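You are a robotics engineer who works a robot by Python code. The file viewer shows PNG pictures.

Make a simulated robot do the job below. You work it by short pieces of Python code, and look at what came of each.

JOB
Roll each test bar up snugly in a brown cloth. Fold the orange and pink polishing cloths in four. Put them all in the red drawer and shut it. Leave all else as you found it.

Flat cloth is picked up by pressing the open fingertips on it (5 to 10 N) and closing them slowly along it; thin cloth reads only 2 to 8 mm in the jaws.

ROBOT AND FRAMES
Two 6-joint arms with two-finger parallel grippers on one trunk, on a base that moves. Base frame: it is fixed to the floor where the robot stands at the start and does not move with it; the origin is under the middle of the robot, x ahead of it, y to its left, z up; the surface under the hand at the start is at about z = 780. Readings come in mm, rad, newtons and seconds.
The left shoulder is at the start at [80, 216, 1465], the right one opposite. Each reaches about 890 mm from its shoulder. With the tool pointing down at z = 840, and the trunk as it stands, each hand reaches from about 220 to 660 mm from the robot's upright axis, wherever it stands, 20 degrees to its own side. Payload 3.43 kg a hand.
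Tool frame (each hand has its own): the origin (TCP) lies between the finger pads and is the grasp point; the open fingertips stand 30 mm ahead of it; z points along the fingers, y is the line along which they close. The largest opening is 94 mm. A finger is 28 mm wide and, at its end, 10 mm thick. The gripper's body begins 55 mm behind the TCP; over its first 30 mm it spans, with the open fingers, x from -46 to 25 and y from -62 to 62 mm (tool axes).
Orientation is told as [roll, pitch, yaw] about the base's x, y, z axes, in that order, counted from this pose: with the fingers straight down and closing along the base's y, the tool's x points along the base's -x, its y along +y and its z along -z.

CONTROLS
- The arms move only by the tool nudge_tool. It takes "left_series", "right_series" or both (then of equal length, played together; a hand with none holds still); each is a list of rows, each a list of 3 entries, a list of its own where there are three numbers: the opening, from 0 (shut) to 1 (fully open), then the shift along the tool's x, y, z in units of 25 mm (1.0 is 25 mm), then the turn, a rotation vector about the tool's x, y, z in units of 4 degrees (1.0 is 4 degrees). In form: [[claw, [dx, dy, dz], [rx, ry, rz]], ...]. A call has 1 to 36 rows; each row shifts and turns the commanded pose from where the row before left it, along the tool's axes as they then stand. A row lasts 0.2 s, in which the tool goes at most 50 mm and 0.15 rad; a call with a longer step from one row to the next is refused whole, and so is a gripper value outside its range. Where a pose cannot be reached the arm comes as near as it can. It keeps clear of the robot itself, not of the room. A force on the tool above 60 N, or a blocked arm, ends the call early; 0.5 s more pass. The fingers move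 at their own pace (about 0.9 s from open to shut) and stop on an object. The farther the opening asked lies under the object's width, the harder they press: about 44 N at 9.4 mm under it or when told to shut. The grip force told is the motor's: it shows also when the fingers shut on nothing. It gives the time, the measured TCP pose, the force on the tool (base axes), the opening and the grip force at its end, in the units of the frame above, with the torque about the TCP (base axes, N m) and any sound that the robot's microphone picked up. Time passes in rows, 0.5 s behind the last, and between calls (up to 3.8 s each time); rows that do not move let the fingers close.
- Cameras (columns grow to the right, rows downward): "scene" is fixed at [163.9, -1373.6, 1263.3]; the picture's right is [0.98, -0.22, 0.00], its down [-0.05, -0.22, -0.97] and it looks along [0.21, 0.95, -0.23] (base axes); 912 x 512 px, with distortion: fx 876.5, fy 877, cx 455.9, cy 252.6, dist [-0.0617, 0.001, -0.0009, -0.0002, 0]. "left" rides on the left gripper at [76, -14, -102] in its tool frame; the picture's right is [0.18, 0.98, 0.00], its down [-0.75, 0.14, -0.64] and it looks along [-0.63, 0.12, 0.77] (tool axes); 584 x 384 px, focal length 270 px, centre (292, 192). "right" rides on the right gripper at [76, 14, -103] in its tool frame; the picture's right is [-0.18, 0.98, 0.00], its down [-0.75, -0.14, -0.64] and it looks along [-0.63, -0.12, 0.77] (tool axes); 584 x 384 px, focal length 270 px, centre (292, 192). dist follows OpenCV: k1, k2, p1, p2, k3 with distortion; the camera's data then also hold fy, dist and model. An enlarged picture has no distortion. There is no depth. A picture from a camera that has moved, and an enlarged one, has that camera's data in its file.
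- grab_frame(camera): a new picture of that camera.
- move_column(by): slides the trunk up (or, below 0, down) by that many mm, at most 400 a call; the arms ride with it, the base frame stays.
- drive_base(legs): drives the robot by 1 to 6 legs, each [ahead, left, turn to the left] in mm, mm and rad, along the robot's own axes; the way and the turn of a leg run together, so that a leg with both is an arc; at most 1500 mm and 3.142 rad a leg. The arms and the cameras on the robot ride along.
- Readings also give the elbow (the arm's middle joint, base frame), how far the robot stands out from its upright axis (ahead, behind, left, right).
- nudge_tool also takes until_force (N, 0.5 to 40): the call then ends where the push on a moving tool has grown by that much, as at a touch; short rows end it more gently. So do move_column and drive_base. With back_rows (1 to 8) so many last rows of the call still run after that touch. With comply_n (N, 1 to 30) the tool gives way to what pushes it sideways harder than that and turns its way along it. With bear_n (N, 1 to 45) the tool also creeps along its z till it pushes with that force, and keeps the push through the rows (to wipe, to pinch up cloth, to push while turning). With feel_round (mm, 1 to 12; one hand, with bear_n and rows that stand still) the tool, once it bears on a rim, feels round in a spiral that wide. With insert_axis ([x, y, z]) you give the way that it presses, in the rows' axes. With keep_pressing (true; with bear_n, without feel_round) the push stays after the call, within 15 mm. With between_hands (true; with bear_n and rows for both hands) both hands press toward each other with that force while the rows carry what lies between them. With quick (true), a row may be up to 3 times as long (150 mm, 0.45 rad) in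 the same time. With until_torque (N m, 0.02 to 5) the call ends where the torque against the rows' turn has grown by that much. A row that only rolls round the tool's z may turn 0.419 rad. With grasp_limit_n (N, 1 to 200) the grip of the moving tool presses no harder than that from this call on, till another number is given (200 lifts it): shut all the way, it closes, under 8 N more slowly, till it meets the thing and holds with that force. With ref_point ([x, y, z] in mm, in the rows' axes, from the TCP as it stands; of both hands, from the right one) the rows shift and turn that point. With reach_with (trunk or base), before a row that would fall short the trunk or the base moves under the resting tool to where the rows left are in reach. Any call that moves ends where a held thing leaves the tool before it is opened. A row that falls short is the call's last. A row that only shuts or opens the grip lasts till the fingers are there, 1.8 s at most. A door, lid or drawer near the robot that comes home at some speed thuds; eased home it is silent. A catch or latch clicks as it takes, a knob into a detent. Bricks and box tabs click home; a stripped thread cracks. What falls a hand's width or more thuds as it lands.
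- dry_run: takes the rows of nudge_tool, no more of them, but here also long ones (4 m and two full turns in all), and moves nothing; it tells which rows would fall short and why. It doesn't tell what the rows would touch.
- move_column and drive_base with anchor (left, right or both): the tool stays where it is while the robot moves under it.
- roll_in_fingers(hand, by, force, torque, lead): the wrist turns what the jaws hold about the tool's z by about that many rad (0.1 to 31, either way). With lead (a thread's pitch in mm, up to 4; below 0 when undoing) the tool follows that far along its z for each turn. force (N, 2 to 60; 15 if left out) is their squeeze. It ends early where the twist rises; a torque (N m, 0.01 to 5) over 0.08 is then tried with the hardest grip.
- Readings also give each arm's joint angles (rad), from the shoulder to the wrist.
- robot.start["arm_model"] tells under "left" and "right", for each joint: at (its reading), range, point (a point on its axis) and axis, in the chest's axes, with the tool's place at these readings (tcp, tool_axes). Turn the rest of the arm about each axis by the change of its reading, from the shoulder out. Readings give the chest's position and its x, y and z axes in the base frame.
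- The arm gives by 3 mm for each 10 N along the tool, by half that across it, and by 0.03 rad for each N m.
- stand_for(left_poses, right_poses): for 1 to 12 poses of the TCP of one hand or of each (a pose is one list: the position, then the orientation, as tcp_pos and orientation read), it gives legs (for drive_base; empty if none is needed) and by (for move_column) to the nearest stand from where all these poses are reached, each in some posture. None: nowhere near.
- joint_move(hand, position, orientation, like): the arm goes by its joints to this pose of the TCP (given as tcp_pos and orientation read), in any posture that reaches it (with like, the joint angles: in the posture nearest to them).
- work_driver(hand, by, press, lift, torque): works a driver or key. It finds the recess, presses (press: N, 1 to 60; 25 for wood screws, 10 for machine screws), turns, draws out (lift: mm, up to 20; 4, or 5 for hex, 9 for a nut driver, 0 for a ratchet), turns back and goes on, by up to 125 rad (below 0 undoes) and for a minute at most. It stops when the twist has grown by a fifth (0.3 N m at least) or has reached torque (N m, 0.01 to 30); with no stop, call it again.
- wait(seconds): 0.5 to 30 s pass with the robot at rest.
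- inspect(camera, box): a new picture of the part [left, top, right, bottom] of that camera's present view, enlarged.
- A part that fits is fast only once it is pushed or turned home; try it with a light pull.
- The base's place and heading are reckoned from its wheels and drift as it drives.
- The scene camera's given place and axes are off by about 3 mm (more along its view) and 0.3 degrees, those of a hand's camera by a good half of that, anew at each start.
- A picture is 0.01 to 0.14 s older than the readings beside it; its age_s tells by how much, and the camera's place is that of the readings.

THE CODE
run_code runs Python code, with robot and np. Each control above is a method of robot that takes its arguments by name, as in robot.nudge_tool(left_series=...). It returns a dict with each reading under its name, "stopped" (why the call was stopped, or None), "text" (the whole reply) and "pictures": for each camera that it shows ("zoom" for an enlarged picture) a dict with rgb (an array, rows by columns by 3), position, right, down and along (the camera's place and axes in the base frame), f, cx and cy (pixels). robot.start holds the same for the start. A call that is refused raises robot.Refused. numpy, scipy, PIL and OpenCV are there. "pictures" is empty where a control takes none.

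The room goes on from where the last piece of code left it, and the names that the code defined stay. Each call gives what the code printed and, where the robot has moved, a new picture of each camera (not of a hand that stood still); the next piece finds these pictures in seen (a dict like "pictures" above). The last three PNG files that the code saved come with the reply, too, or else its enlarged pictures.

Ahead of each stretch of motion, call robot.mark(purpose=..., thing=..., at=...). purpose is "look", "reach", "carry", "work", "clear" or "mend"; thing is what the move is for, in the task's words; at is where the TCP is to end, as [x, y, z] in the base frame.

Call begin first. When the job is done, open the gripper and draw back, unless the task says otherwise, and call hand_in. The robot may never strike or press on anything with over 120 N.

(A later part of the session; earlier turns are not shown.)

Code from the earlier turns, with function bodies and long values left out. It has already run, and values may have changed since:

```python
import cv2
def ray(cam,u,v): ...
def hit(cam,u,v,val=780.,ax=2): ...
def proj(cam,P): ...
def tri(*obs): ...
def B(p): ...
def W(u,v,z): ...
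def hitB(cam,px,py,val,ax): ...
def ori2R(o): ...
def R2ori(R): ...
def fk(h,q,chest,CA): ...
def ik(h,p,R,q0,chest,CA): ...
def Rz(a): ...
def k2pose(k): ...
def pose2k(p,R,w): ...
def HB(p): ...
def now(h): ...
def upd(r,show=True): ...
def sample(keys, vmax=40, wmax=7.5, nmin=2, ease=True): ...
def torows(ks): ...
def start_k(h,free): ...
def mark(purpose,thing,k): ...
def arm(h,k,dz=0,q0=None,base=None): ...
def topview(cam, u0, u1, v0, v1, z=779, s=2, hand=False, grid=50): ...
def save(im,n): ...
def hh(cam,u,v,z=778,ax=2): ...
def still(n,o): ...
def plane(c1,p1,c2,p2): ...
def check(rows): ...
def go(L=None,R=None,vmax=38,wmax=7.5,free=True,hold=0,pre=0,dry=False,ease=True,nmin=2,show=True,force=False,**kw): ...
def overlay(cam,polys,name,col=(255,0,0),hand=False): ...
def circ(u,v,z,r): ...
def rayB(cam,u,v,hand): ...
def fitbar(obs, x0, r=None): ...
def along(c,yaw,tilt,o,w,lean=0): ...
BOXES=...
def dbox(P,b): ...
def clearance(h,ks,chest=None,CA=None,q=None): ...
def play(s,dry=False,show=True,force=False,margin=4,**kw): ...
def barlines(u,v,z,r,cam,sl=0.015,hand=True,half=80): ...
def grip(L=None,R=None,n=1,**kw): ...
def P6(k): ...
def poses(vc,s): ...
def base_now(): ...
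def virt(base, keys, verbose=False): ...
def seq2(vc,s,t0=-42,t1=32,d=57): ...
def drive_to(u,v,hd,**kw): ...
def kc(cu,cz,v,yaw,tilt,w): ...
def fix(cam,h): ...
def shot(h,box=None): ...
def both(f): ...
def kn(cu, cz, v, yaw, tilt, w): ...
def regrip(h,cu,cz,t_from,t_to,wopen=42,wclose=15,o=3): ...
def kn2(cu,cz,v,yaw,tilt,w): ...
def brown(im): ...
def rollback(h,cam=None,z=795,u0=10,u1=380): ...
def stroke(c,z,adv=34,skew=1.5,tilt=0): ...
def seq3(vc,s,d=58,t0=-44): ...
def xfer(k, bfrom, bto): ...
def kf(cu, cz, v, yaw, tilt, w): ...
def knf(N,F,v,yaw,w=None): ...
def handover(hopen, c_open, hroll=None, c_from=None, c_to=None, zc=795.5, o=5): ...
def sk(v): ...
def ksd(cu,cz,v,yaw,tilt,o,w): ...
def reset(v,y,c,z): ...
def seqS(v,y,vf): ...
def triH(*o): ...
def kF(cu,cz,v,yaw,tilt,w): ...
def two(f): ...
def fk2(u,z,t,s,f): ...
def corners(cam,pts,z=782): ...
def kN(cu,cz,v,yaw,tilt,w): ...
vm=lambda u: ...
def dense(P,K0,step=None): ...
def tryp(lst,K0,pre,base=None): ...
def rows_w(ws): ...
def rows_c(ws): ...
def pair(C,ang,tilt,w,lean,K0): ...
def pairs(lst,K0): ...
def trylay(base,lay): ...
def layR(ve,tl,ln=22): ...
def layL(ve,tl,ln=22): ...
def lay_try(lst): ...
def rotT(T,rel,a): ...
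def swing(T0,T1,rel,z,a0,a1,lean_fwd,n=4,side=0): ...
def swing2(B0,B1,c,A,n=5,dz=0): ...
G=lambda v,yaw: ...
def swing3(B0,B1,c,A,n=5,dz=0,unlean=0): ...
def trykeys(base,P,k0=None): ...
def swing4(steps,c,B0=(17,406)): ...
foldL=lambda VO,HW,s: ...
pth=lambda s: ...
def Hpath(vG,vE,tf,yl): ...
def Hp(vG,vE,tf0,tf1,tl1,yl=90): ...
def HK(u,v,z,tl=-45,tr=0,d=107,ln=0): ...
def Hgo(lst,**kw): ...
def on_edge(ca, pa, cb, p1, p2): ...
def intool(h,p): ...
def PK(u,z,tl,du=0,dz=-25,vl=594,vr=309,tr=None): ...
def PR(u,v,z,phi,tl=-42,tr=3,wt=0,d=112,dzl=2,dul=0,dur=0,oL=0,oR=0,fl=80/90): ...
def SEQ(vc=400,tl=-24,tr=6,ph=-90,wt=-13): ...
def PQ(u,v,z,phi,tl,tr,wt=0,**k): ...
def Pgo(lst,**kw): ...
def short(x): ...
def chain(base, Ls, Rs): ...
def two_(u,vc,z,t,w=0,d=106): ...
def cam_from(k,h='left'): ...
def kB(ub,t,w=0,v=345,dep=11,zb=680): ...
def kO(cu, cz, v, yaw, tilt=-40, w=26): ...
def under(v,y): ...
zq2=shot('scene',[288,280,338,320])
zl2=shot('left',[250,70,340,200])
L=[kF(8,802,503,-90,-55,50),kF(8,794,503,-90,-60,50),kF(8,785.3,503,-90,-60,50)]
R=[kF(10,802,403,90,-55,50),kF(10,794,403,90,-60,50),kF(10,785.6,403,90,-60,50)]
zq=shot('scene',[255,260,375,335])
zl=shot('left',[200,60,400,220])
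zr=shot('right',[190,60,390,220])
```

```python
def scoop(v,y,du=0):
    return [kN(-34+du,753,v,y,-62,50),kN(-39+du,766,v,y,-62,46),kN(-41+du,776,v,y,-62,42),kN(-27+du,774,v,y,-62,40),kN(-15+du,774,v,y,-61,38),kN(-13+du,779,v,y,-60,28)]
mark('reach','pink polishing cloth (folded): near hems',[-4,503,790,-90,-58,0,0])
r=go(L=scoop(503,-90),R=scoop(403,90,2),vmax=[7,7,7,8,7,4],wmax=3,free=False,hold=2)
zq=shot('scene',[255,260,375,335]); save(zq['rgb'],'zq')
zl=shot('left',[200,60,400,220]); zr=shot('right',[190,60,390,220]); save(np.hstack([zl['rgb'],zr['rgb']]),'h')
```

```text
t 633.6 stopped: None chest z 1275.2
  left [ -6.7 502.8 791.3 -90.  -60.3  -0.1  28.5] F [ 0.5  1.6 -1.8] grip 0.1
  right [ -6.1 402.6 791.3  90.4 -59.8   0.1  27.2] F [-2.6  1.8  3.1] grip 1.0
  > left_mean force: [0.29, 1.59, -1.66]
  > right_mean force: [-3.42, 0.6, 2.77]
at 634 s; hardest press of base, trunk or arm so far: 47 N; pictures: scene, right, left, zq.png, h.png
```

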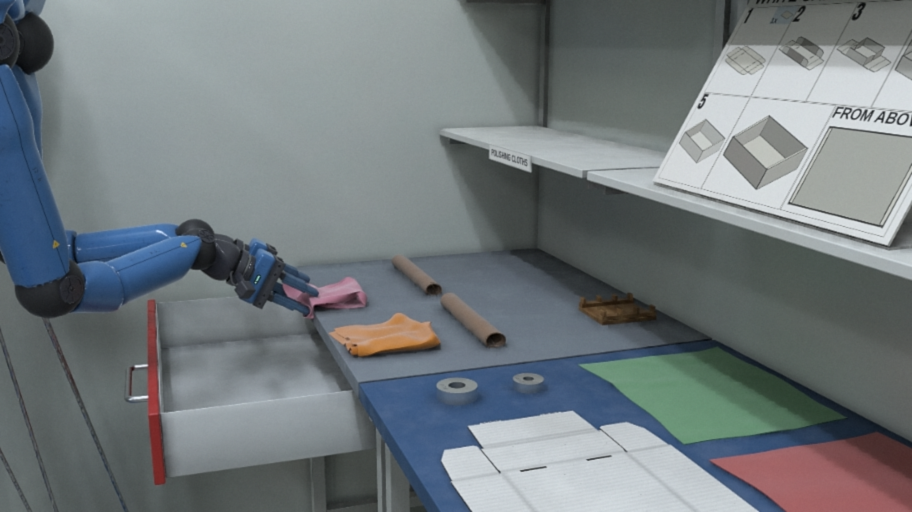

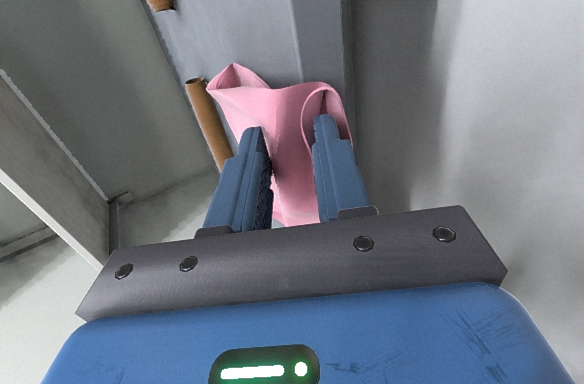

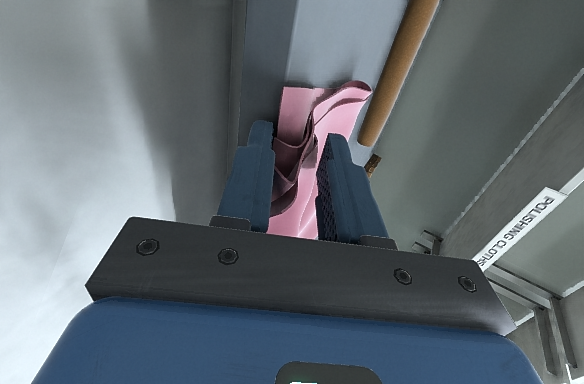

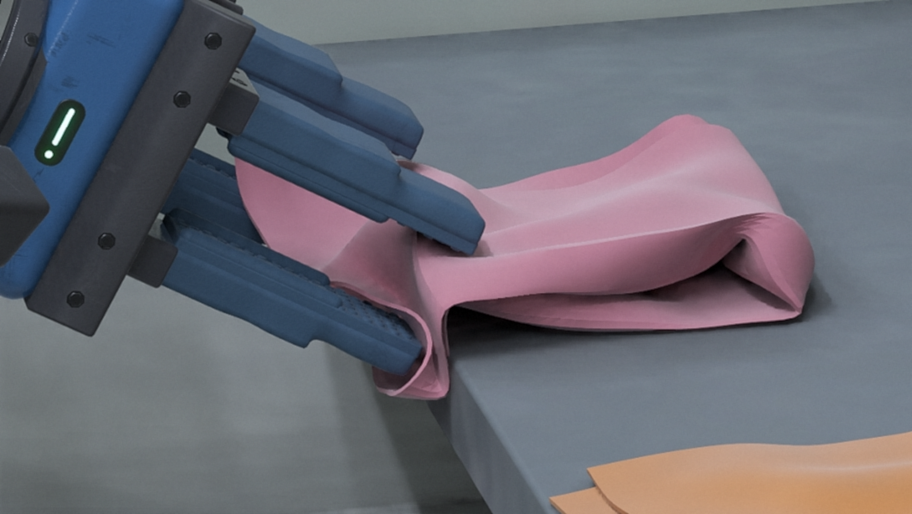

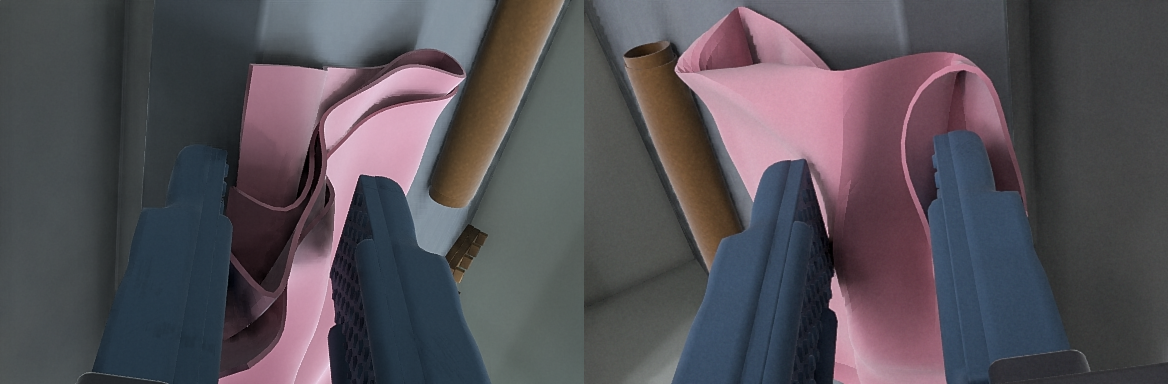

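```python
mark('mend','pink polishing cloth (folded): back out of the hems',[-50,403,835,90,-45,0,40])
L=[kF(2,794,503,-90,-60,34),kF(2,785.3,503,-90,-60,34),kF(2,785.3,503,-90,-60,34),kF(2,785.3,503,-90,-60,34)]
R=[kN(-13,779.5,403,90,-60,30),kN(-16,780,403,90,-60,32),kN(-40,786,403,90,-60,36),kN(-68,802,403,90,-58,40)]
r=go(L=L,R=R,vmax=[6,5,9,12],free=False,show=False)
L=[kN(-16,755,503,-90,-60,54),kN(-40,754,503,-90,-60,60),kN(-72,764,503,-90,-58,58),kN(-74,812,503,-90,-50,48)]
R=[kN(-68,806,403,90,-57,41),kN(-68,810,403,90,-55,42),kN(-66,814,403,90,-52,44),kN(-60,822,403,90,-48,46)]
r=go(L=L,R=R,vmax=[6,12,16,20],free=False,hold=1)
zq=shot('scene',[265,260,385,335]); save(zq['rgb'],'zq')
```

```text
t 639.1 stopped: None chest z 1275.2
  left [-58.8 502.7 830.4 -90.2 -50.2  -0.   49.8] F [ 2.4 -0.1 -2.1] grip 0.0
  right [-44.6 403.  838.6  90.  -47.8  -0.2  45.5] F [-1.2 -0.6  2.7] grip 0.0
at 639 s; hardest press of base, trunk or arm so far: 47 N; pictures: scene, right, left, zq.png
```

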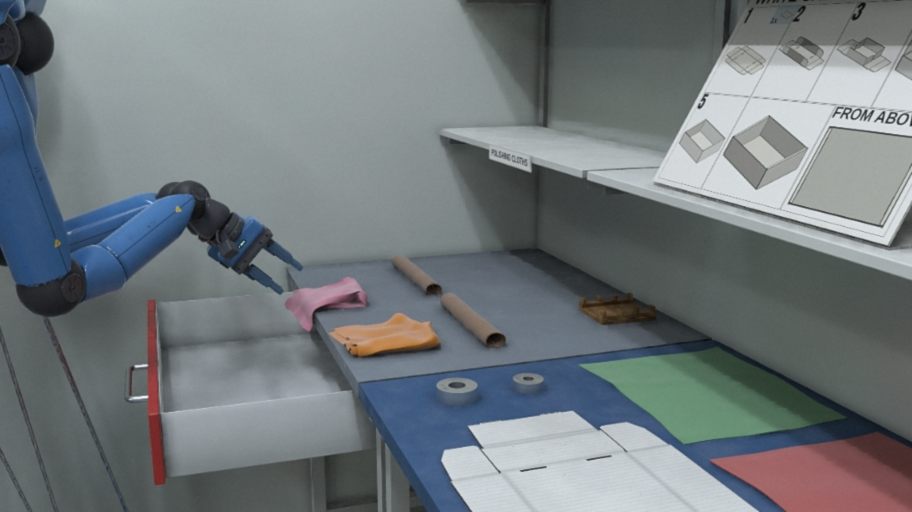

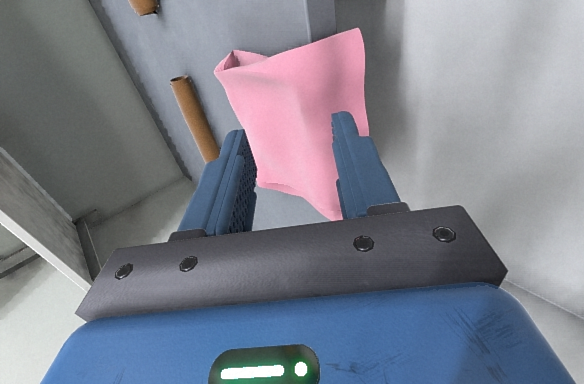

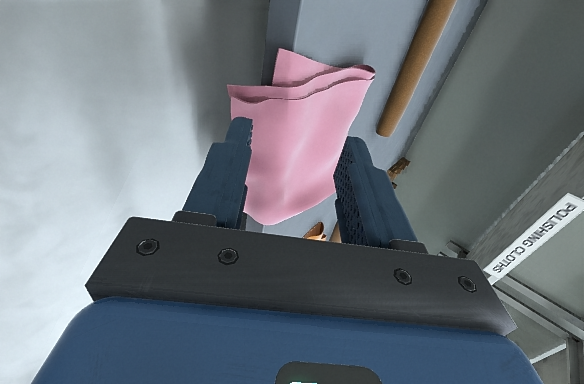

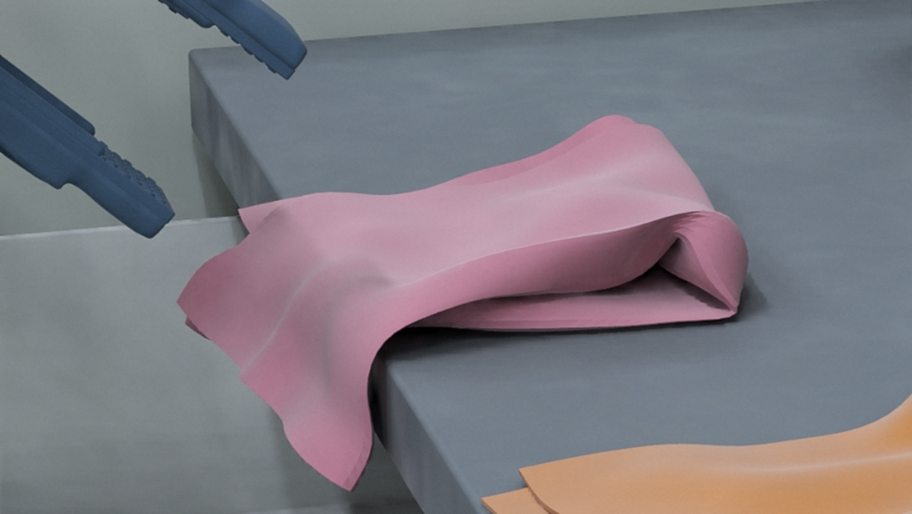

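```python
mark('reach','pink polishing cloth (folded): spine',[86,499,787,-90,-4,0,42])
L=[[10,501,840,-90,-32,0,44],[84,499,828,-90,-5,0,42]]; R=[[15,402,842,90,-32,0,44],[84,400,828,90,-5,0,42]]
s=go(L=L+[[86,499,787,-90,-3,0,42]],R=R+[[86,400,787,90,-3,0,42]],vmax=24,wmax=6,dry=True)
r=go(L=L,R=R,vmax=24,wmax=6,hold=1)
cl=shot('left'); cr=shot('right')
a=topview(cl,-20,140,410,570,z=790,s=3.4,hand=True); b2=topview(cr,-20,140,340,500,z=790,s=3.4,hand=True)
save(np.hstack([a,b2]),'tv')
```

```text
left clearance [(88.6, ('body', 'bench'), 10), (104.8, ('wrist', 'bench'), 10), (122.1, ('cam', 'bench'), 10)] ikerr 0.0 q_end [-0.09, 0.64, 0.0, 1.09, -0.0, -1.68, -1.49]
right clearance [(88.6, ('body', 'bench'), 10), (104.8, ('wrist', 'bench'), 10), (122.1, ('cam', 'bench'), 10)] ikerr 0.0 q_end [-0.47, 1.0, 0.0, 0.41, -0.02, -1.36, -1.1]
rows 11 reach ok
t 642.3 stopped: None chest z 1275.2
  left [ 84.9 499.7 827.7 -90.   -4.9  -0.3  42.8] F [-0.6 -1.  -0.6] grip 0.1
  right [ 82.7 400.  828.1  90.1  -5.    0.   42.5] F [-1.1  1.9  0.6] grip 0.1
at 642 s; hardest press of base, trunk or arm so far: 47 N; pictures: scene, right, left, tv.png
```

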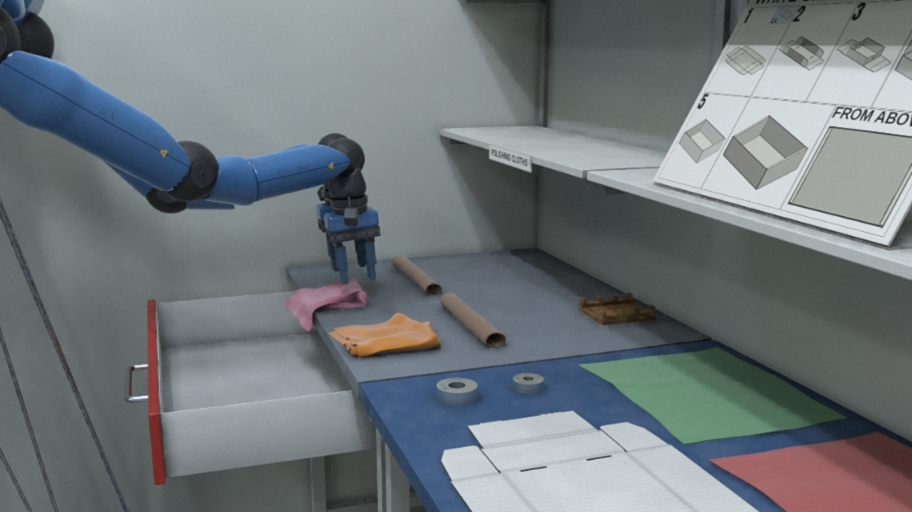

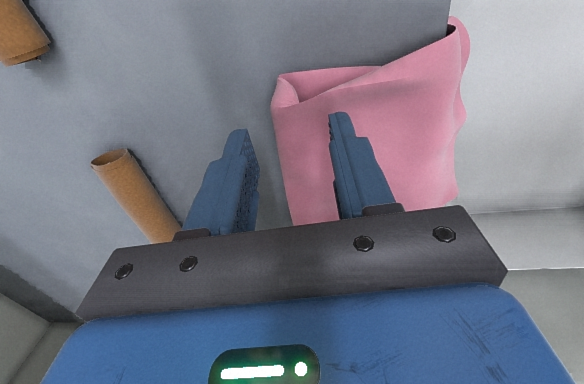

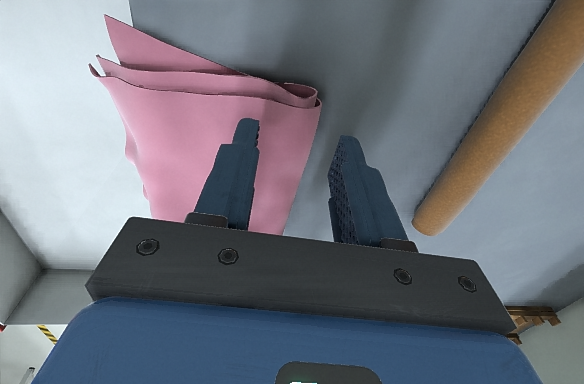

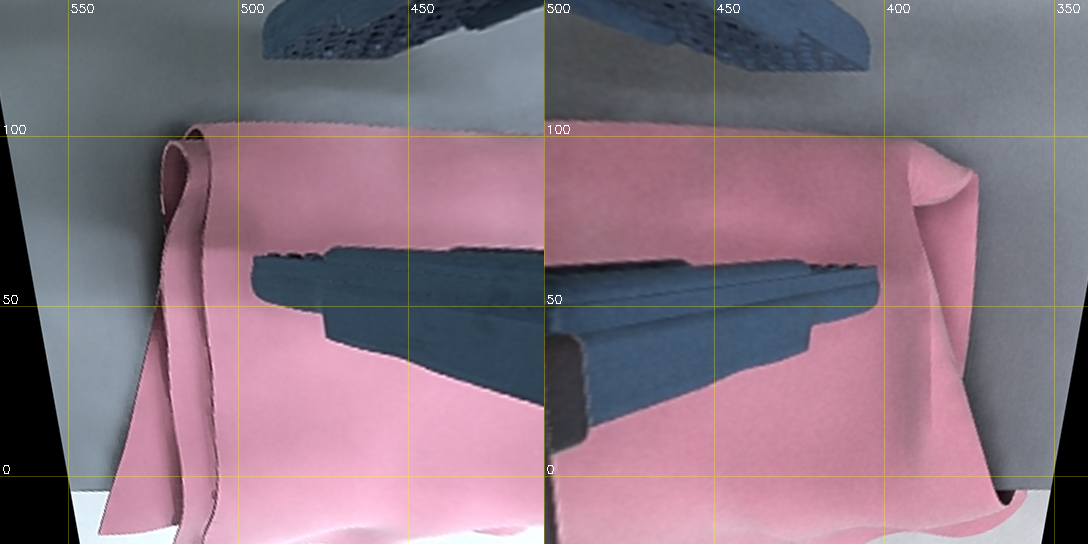

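```python
r=go(L=[[89,499,805,-90,-1,0,43],[89,499,786.5,-90,0,0,43]],R=[[84,401,805,90,-1,0,43],[84,401,786.5,90,0,0,43]],vmax=[12,7],hold=1)
zq0=shot('scene',[295,265,395,330]); save(zq0['rgb'],'zq0')
r=go(L=[[88,499,786.5,-90,0,0,21],[87,499,786.5,-90,0,0,0]],R=[[83,401,786.5,90,0,0,21],[82,401,786.5,90,0,0,0]],vmax=1,nmin=7,ease=False,free=False,hold=3,grasp_limit_n=22)
zq=shot('scene',[295,265,395,330]); save(zq['rgb'],'zq')
zl=shot('left',[220,50,380,190]); zr=shot('right',[210,50,370,190]); save(np.hstack([zl['rgb'],zr['rgb']]),'h')
```

```text
DRY: right hand would fall short: row 7 (row 7: the arm is stretched; short by 3.0 mm and 0.0 rad; the last pose is in reach with the trunk moved by -50.0 mm; with reach_with the robot looks for a place from which the rows are in reach)
Traceback (most recent call last):
  File "code280", line 1, in <module>
    r=go(L=[[89,499,805,-90,-1,0,43],[89,499,786.5,-90,0,0,43]],R=[[84,401,805,90,-1,0,43],[84,401,786.5,90,0,0,43]],vmax=[12,7],hold=1)
  File "code14", line 13, in go
    return play(s,dry,show,force,**kw)
  File "code19", line 32, in play
    if not check(part) and not force: raise RuntimeError('dry run failed at chunk %d'%i)
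                                      ^^^^^^^^^^^^^^^^^^^^^^^^^^^^^^^^^^^^^^^^^^^^^^^^^^
RuntimeError: dry run failed at chunk 0
at 642 s; hardest press of base, trunk or arm so far: 47 N; pictures: scene
```

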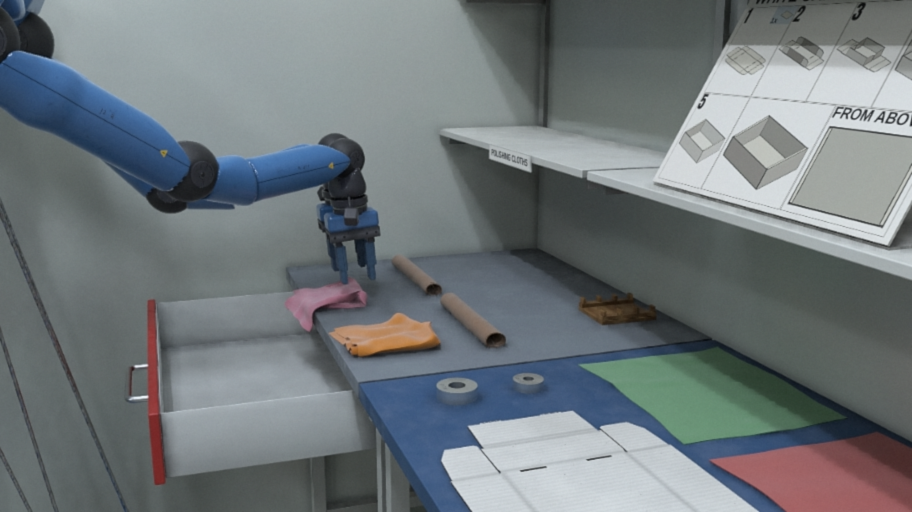

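```python
r=go(L=[[89,499,805,-90,-1,0,43],[89,499,786.5,-90,0,0,43]],R=[[84,401,805,90,-4,0,43],[84,401,787.3,90,-3.5,0,43]],vmax=[12,7],hold=1)
zq0=shot('scene',[295,265,395,330]); save(zq0['rgb'],'zq0')
r=go(L=[[88,499,786.5,-90,0,0,21],[87,499,786.5,-90,0,0,0]],R=[[83,401,787,90,-3.5,0,21],[82,401,786.8,90,-3.5,0,0]],vmax=1,nmin=7,ease=False,free=False,hold=3,grasp_limit_n=22)
zq=shot('scene',[295,265,395,330]); save(zq['rgb'],'zq')
zl=shot('left',[220,50,380,190]); zr=shot('right',[210,50,370,190]); save(np.hstack([zl['rgb'],zr['rgb']]),'h')
```

```text
t 644.4 stopped: None chest z 1275.2
  left [ 88.9 498.7 787.  -90.1   0.   -0.1  42.8] F [0.6 0.7 2.1] grip 0.2
  right [ 84.3 401.4 788.   90.1  -3.5  -0.1  42.5] F [-2.6 -0.1  1.6] grip 0.1
t 653.5 stopped: None chest z 1275.2
  left [ 86.  498.5 787.5 -89.9  -0.   -0.1   4.6] F [-0.1 -1.1  1.1] grip 22.2
  right [ 82.3 402.4 790.   90.2  -3.9  -0.1   4.3] F [-0.1  1.1  3.9] grip 23.5
  > left_mean force: [0.33, -0.31, 0.93]
  > right_mean force: [-0.02, 0.76, 4.69]
at 654 s; hardest press of base, trunk or arm so far: 47 N; pictures: scene, right, left, zq0.png, zq.png, h.png
```

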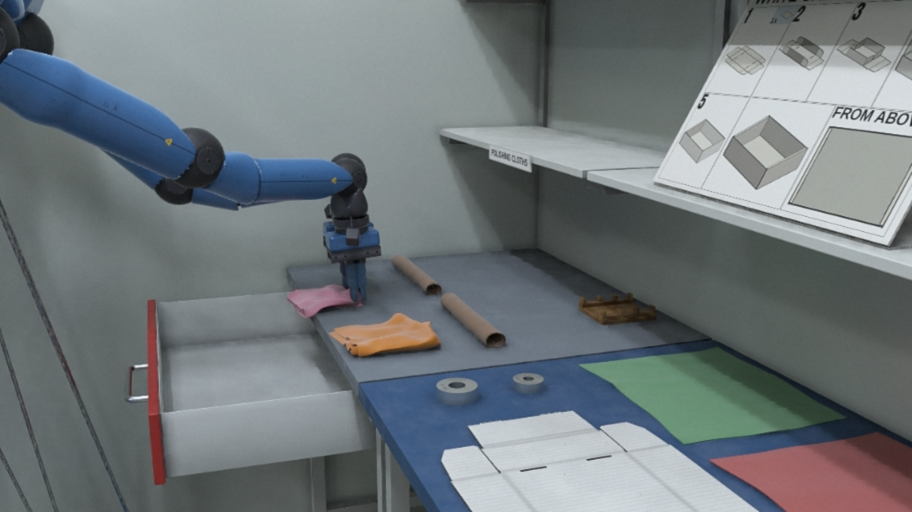

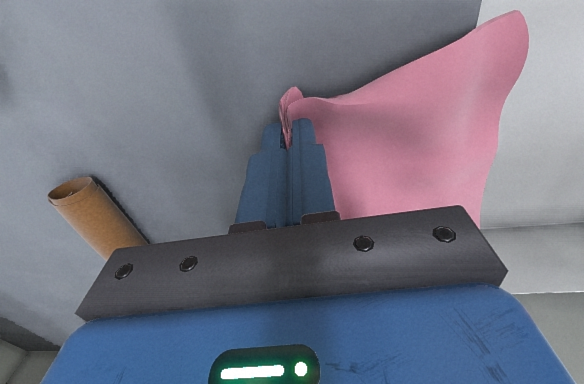

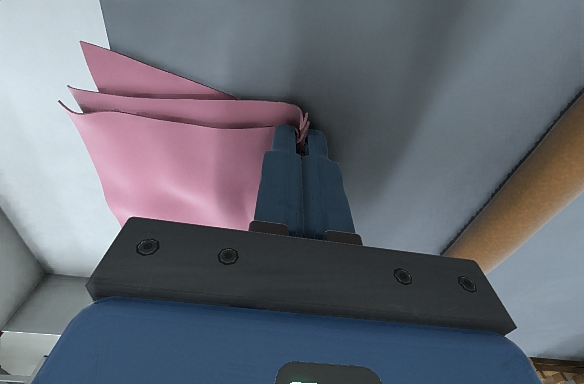

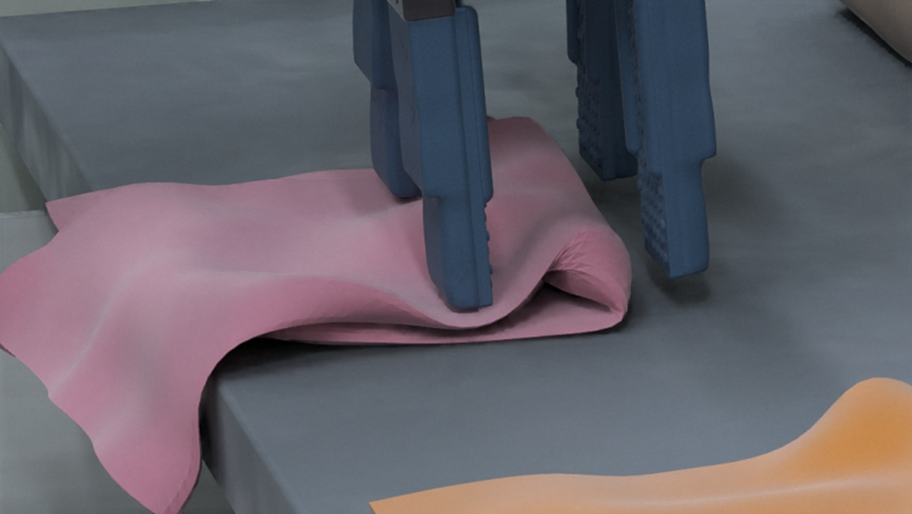

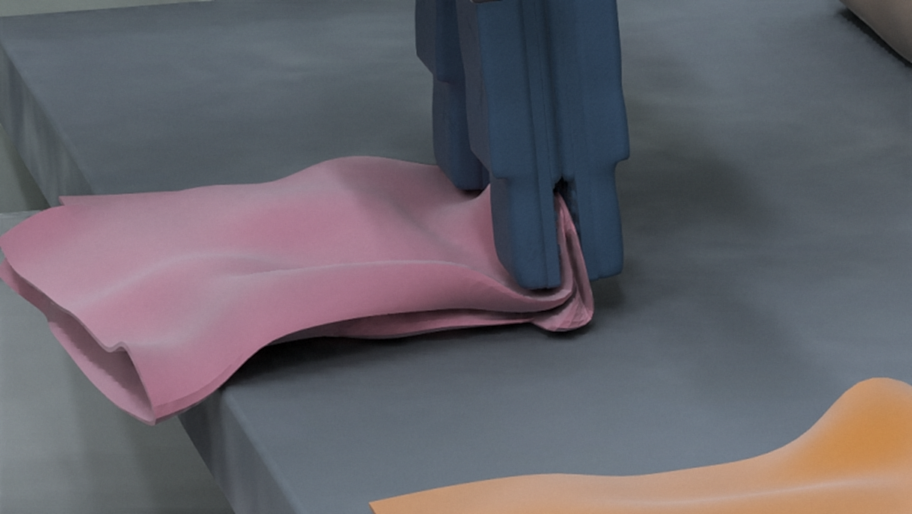

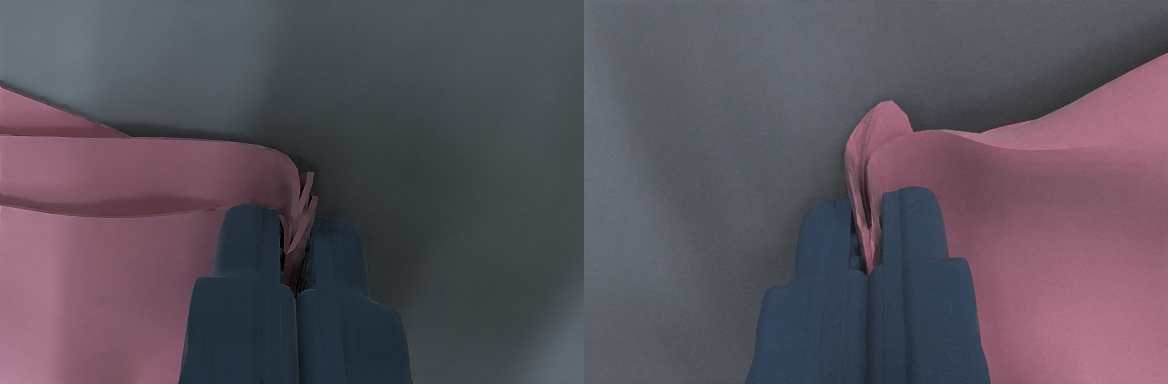

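```python
def TW(u,z,t,vl=499,vr=401,du=0,w=0): return [u,vl,z,-90,t,0,w],[u+du,vr,z,90,t,0,w]
mark('carry','pink polishing cloth (folded): into the red drawer',[-150,499,665,-90,-30,0,0])
S=[TW(76,825,-12,du=-3),TW(42,868,-25),TW(-10,888,-38),TW(-62,872,-46)]
r=Pgo(S,vmax=[12,16,18,16],wmax=5,hold=2)
zq=shot('scene',[215,235,385,365]); save(zq['rgb'],'zq')
```

```text
t 657.6 stopped: None chest z 1275.2
  left [-62.2 498.7 872.  -90.3 -45.9  -0.2   4.3] F [ 2.4 -3.4  1.5] grip 21.2
  right [-62.8 400.5 870.4  90.  -45.8   0.2   4.1] F [1.6 5.2 2.6] grip 22.9
  > left_mean force: [2.64, -2.95, 1.33]
  > right_mean force: [0.42, 4.23, 2.65]
at 658 s; hardest press of base, trunk or arm so far: 47 N; pictures: scene, right, left, zq.png
```

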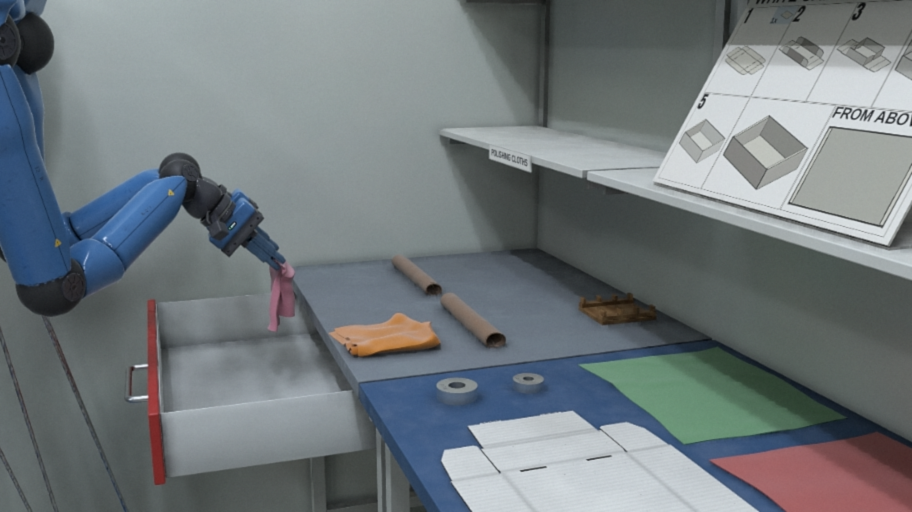

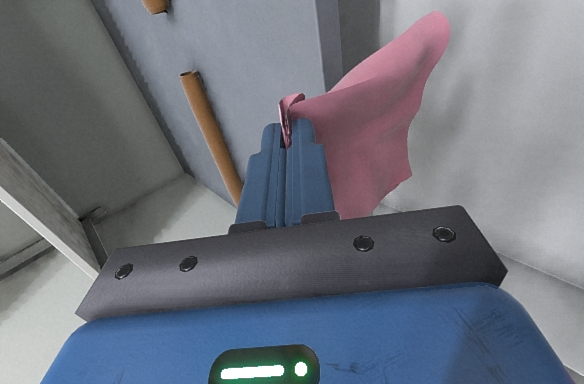

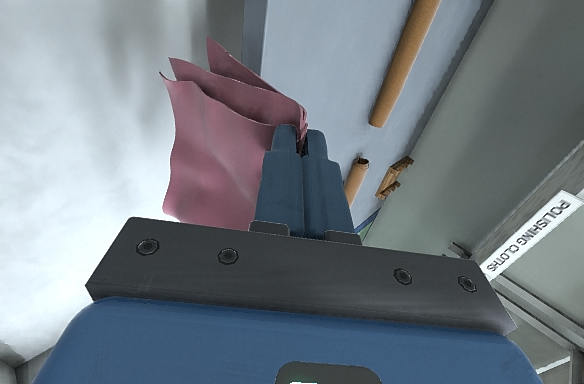

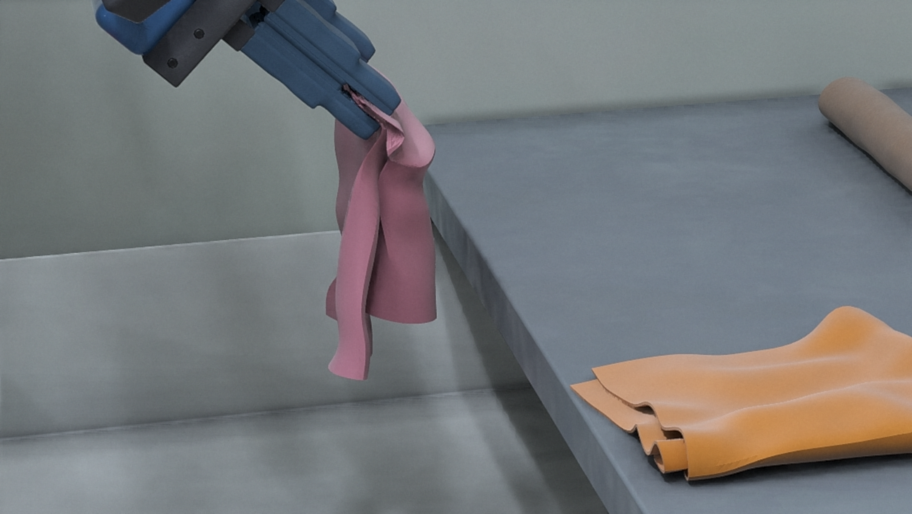

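```python
S=[TW(-140,835,-26),TW(-205,800,-4)]
S2=[TW(-175,772,0),TW(-130,745,0),TW(-100,705,0),TW(-85,660,0)]
Pgo(S+S2,vmax=20,wmax=6,dry=True);
```

```text
left clearance [(16.0, ('body', 'bench'), 18), (38.5, ('wrist', 'bench'), 18), (71.7, ('cam', 'bench'), 18)] ikerr 1.6 q_end [-0.12, 0.15, 0.0, 1.45, 0.0, -1.6, -1.45]
right clearance [(16.0, ('body', 'bench'), 18), (38.5, ('wrist', 'bench'), 18), (71.7, ('cam', 'bench'), 18)] ikerr 0.0 q_end [-0.61, 0.42, 0.0, 1.06, 0.0, -1.48, -0.96]
rows 19 reach ok
at 660 s; hardest press of base, trunk or arm so far: 47 N; pictures: scene
```

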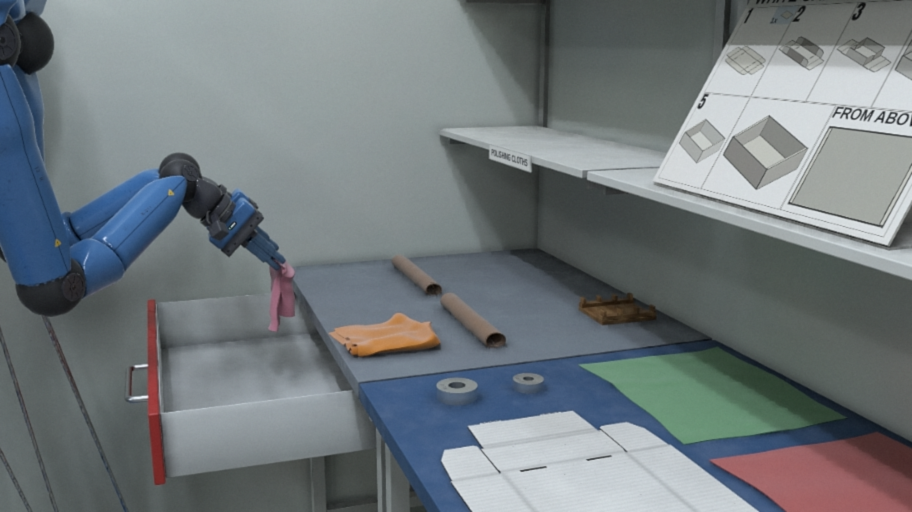

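```python
r=Pgo(S,vmax=20,wmax=6,hold=2)
zq=shot('scene',[140,255,350,425]); save(zq['rgb'],'zq')
```

```text
t 662.2 stopped: None chest z 1275.2
  left [-204.3  499.4  799.8  -89.9   -4.3    0.1    4.3] F [ 1.7 -2.5  0.3] grip 21.1
  right [-204.2  401.3  799.3   89.8   -4.2   -0.     4.1] F [-0.1  3.5  2.6] grip 22.8
  > left_mean force: [1.67, -2.41, 0.29]
  > right_mean force: [-0.32, 3.31, 2.19]
at 662 s; hardest press of base, trunk or arm so far: 47 N; pictures: scene, right, left, zq.png
```

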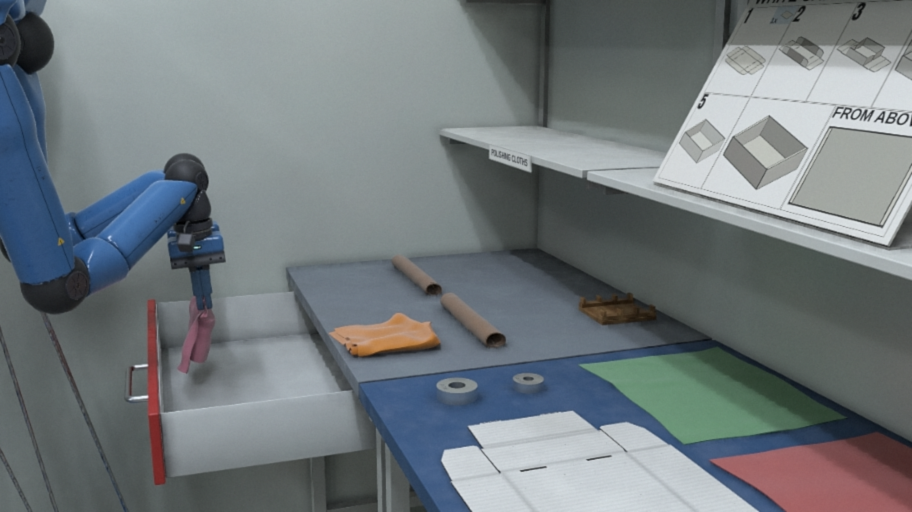

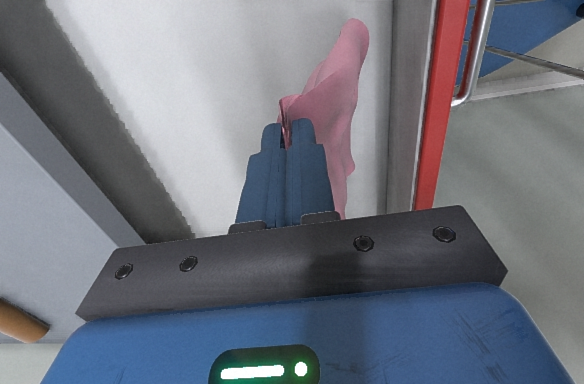

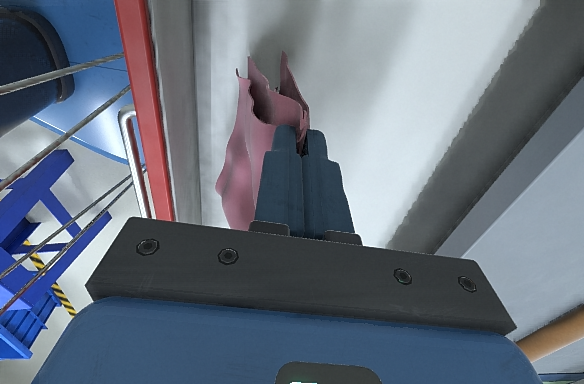

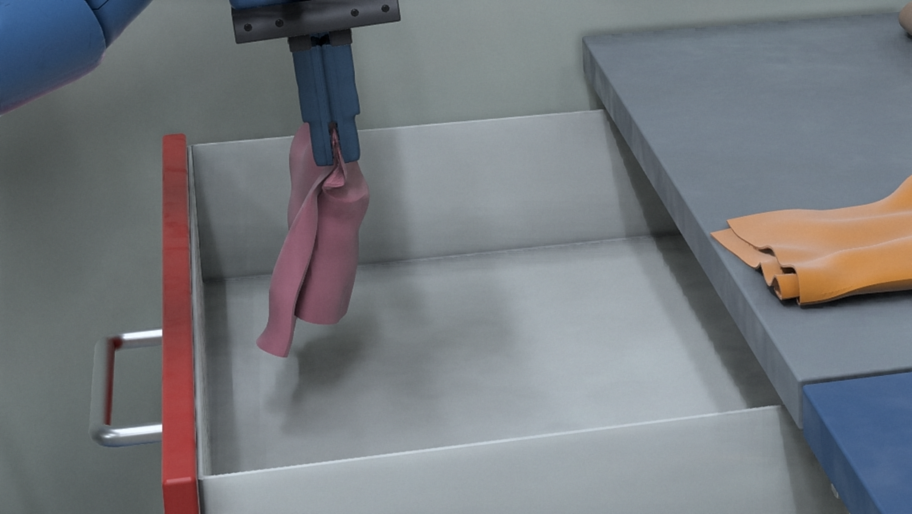

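```python
cl=shot('left'); cr=shot('right'); zs=shot('scene',[140,280,390,500]); save(zs['rgb'],'zs')
# front panel top edges seen from both hands
print('panel inner top', on_edge(cl,(160,120),zq,(186,140),(197,470)), on_edge(cr,(440,100),zq,(186,140),(197,470)))
for z in (738,742,746):
    a=hitB(zq,400,127,z-2,2); n=hitB(zq,500,437,z-2,2)
    print(z,'far wall',a.round(0),'floor',hitB(zq,420,259,a[1],1).round(0),'near wall',n.round(0),'panel',hh(cl,160,120,z).round(0),hh(cr,440,100,z).round(0),'inner wall',hh(cl,166,120,z-3).round(0),hh(cr,427,100,z-3).round(0))
for z in (630,640,650): print(z,hh(cl,196,120,z).round(0),hh(cr,390,100,z).round(0))
print('hem',triH((cr,355,19),(zq,275,355)))
```

```text
panel inner top [-289.   482.6  756.3] [-287.3  396.9  780. ]
738 far wall [-145.  680.  736.] floor [-137.  680.  635.] near wall [-140.   81.  736.] panel [-295.  473.  738.] [-304.  416.  738.] inner wall [-292.  472.  735.] [-296.  416.  735.]
742 far wall [-146.  666.  740.] floor [-138.  666.  640.] near wall [-141.   71.  740.] panel [-294.  475.  742.] [-302.  415.  742.] inner wall [-291.  474.  739.] [-295.  415.  739.]
746 far wall [-147.  651.  744.] floor [-139.  651.  645.] near wall [-142.   61.  744.] panel [-293.  477.  746.] [-301.  413.  746.] inner wall [-289.  476.  743.] [-293.  413.  743.]
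630 [-292.  421.  630.] [-293.  458.  630.]
640 [-290.  426.  640.] [-290.  454.  640.]
650 [-288.  431.  650.] [-288.  450.  650.]
hem (array([-248.2,  364.5,  689.8]), [3.6, 3.6])
at 664 s; hardest press of base, trunk or arm so far: 47 N; pictures: zs.png
```

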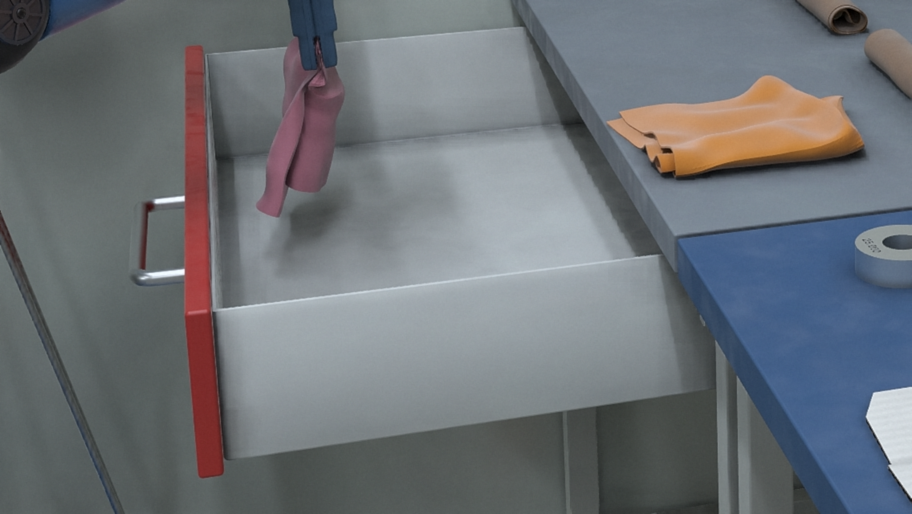

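```python
BOXES.update(panel=([-311,60,630],[-291,682,748]),sideR=([-291,68,636],[10,75,743]),sideL=([-291,668,636],[10,675,743]),floor=([-291,68,630],[300,675,641]))
S2=[TW(-216,776,0),TW(-206,751,2),TW(-178,727,3),TW(-140,700,3),TW(-108,677,2),TW(-90,662,0)]
mark('carry','pink polishing cloth (folded): lay it in the red drawer',S2[-1][0])
r=Pgo(S2,vmax=[12,12,14,14,12,9],hold=1)
zq=shot('scene',[160,310,330,420]); save(zq['rgb'],'zq')
```

```text
t 667.6 stopped: None chest z 1275.2
  left [-89.8 498.8 661.4 -90.1   0.   -0.    4.3] F [-0.6 -0.7  2. ] grip 21.4
  right [-89.7 401.  661.9  90.3   0.1  -0.1   4.1] F [0.7 1.2 0. ] grip 22.7
at 668 s; hardest press of base, trunk or arm so far: 47 N; pictures: scene, right, left, zq.png
```

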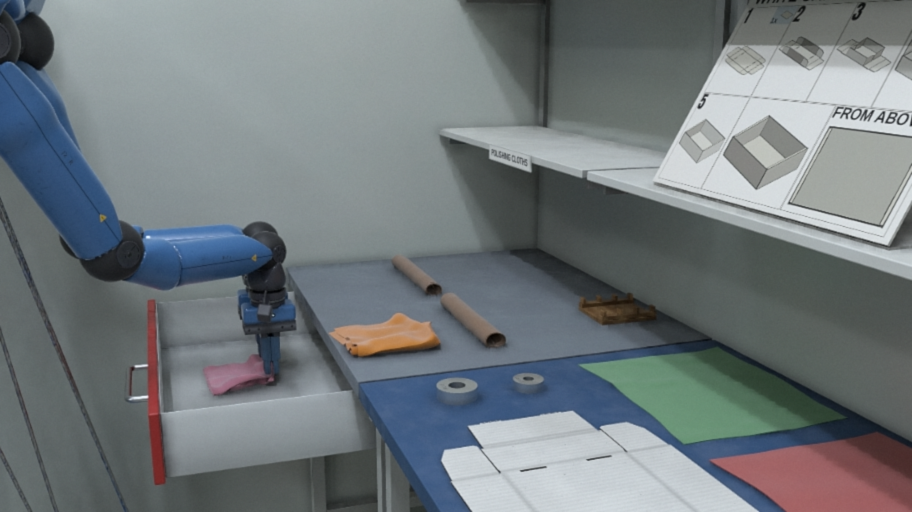

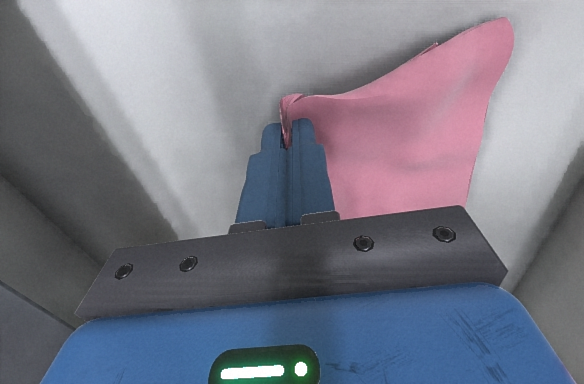

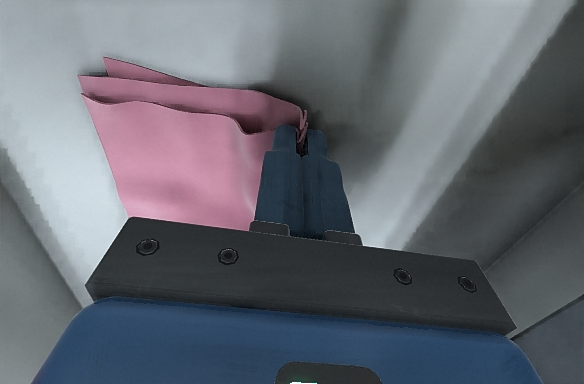

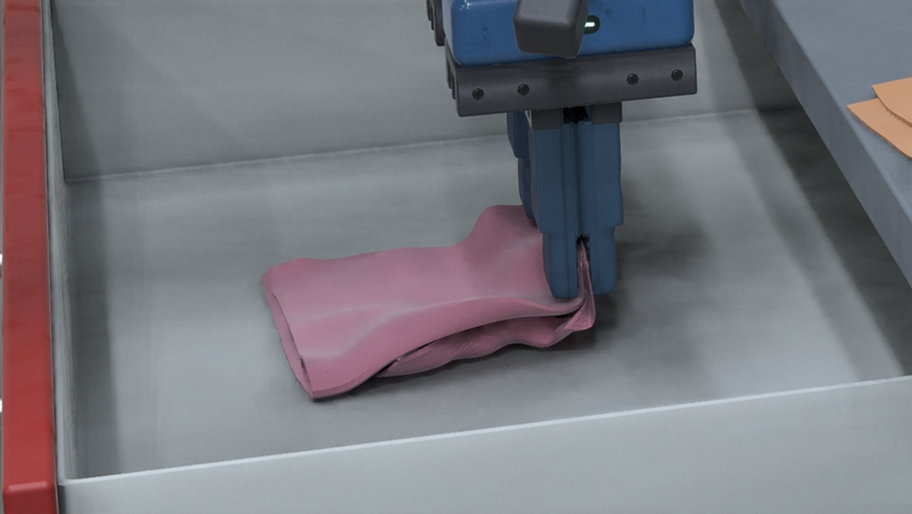

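```python
cl=shot('left'); cr=shot('right'); print('corner',triH((cr,505,17),(zq,316,399)),triH((cl,81,94),(zq,263,277)))
r=Pgo([TW(-87,655,0)],vmax=4,show=False)
mark('clear','pink polishing cloth (folded)',[-92,499,760,-90,0,0,24])
grip(L=22,R=22)
r=Pgo([TW(-87,690,0,w=22),TW(-95,740,-3,w=24)],vmax=[12,22],hold=0)
zq=shot('scene',[180,330,310,410]); save(zq['rgb'],'zq')
cl=shot('left'); cr=shot('right')
a=topview(cl,-260,-30,340,570,z=646,s=2.4,hand=True); b2=topview(cr,-260,-30,340,570,z=646,s=2.4,hand=True)
save(np.hstack([a,b2]),'tv')
```

```text
corner (array([-197.7,  360.7,  642.4]), [3.4, 3.4]) (array([-209.2,  500.8,  643.1]), [1.4, 1.4])
t 673.9 stopped: None chest z 1275.2
  left [-86.9 499.4 654.3 -90.1   0.   -0.   22.3] F [-0.2  1.7  0.4] grip 0.1
  right [-88.  400.5 654.7  89.8   0.1   0.   22.1] F [-0.3  1.6  0.7] grip 0.0
  > left_mean force: [-0.31, 1.55, 0.64]
  > right_mean force: [-0.6, 1.78, 0.76]
t 675.9 stopped: None chest z 1275.2
  left [-95.5 498.9 740.5 -89.7  -2.8   0.   22.3] F [ 1.3 -0.4 -1.3] grip 0.1
  right [-95.  401.1 740.3  89.7  -2.8  -0.2  25.1] F [-0.5 -0.4 -1.1] grip 0.1
at 676 s; hardest press of base, trunk or arm so far: 47 N; pictures: scene, right, left, zq.png, tv.png
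```

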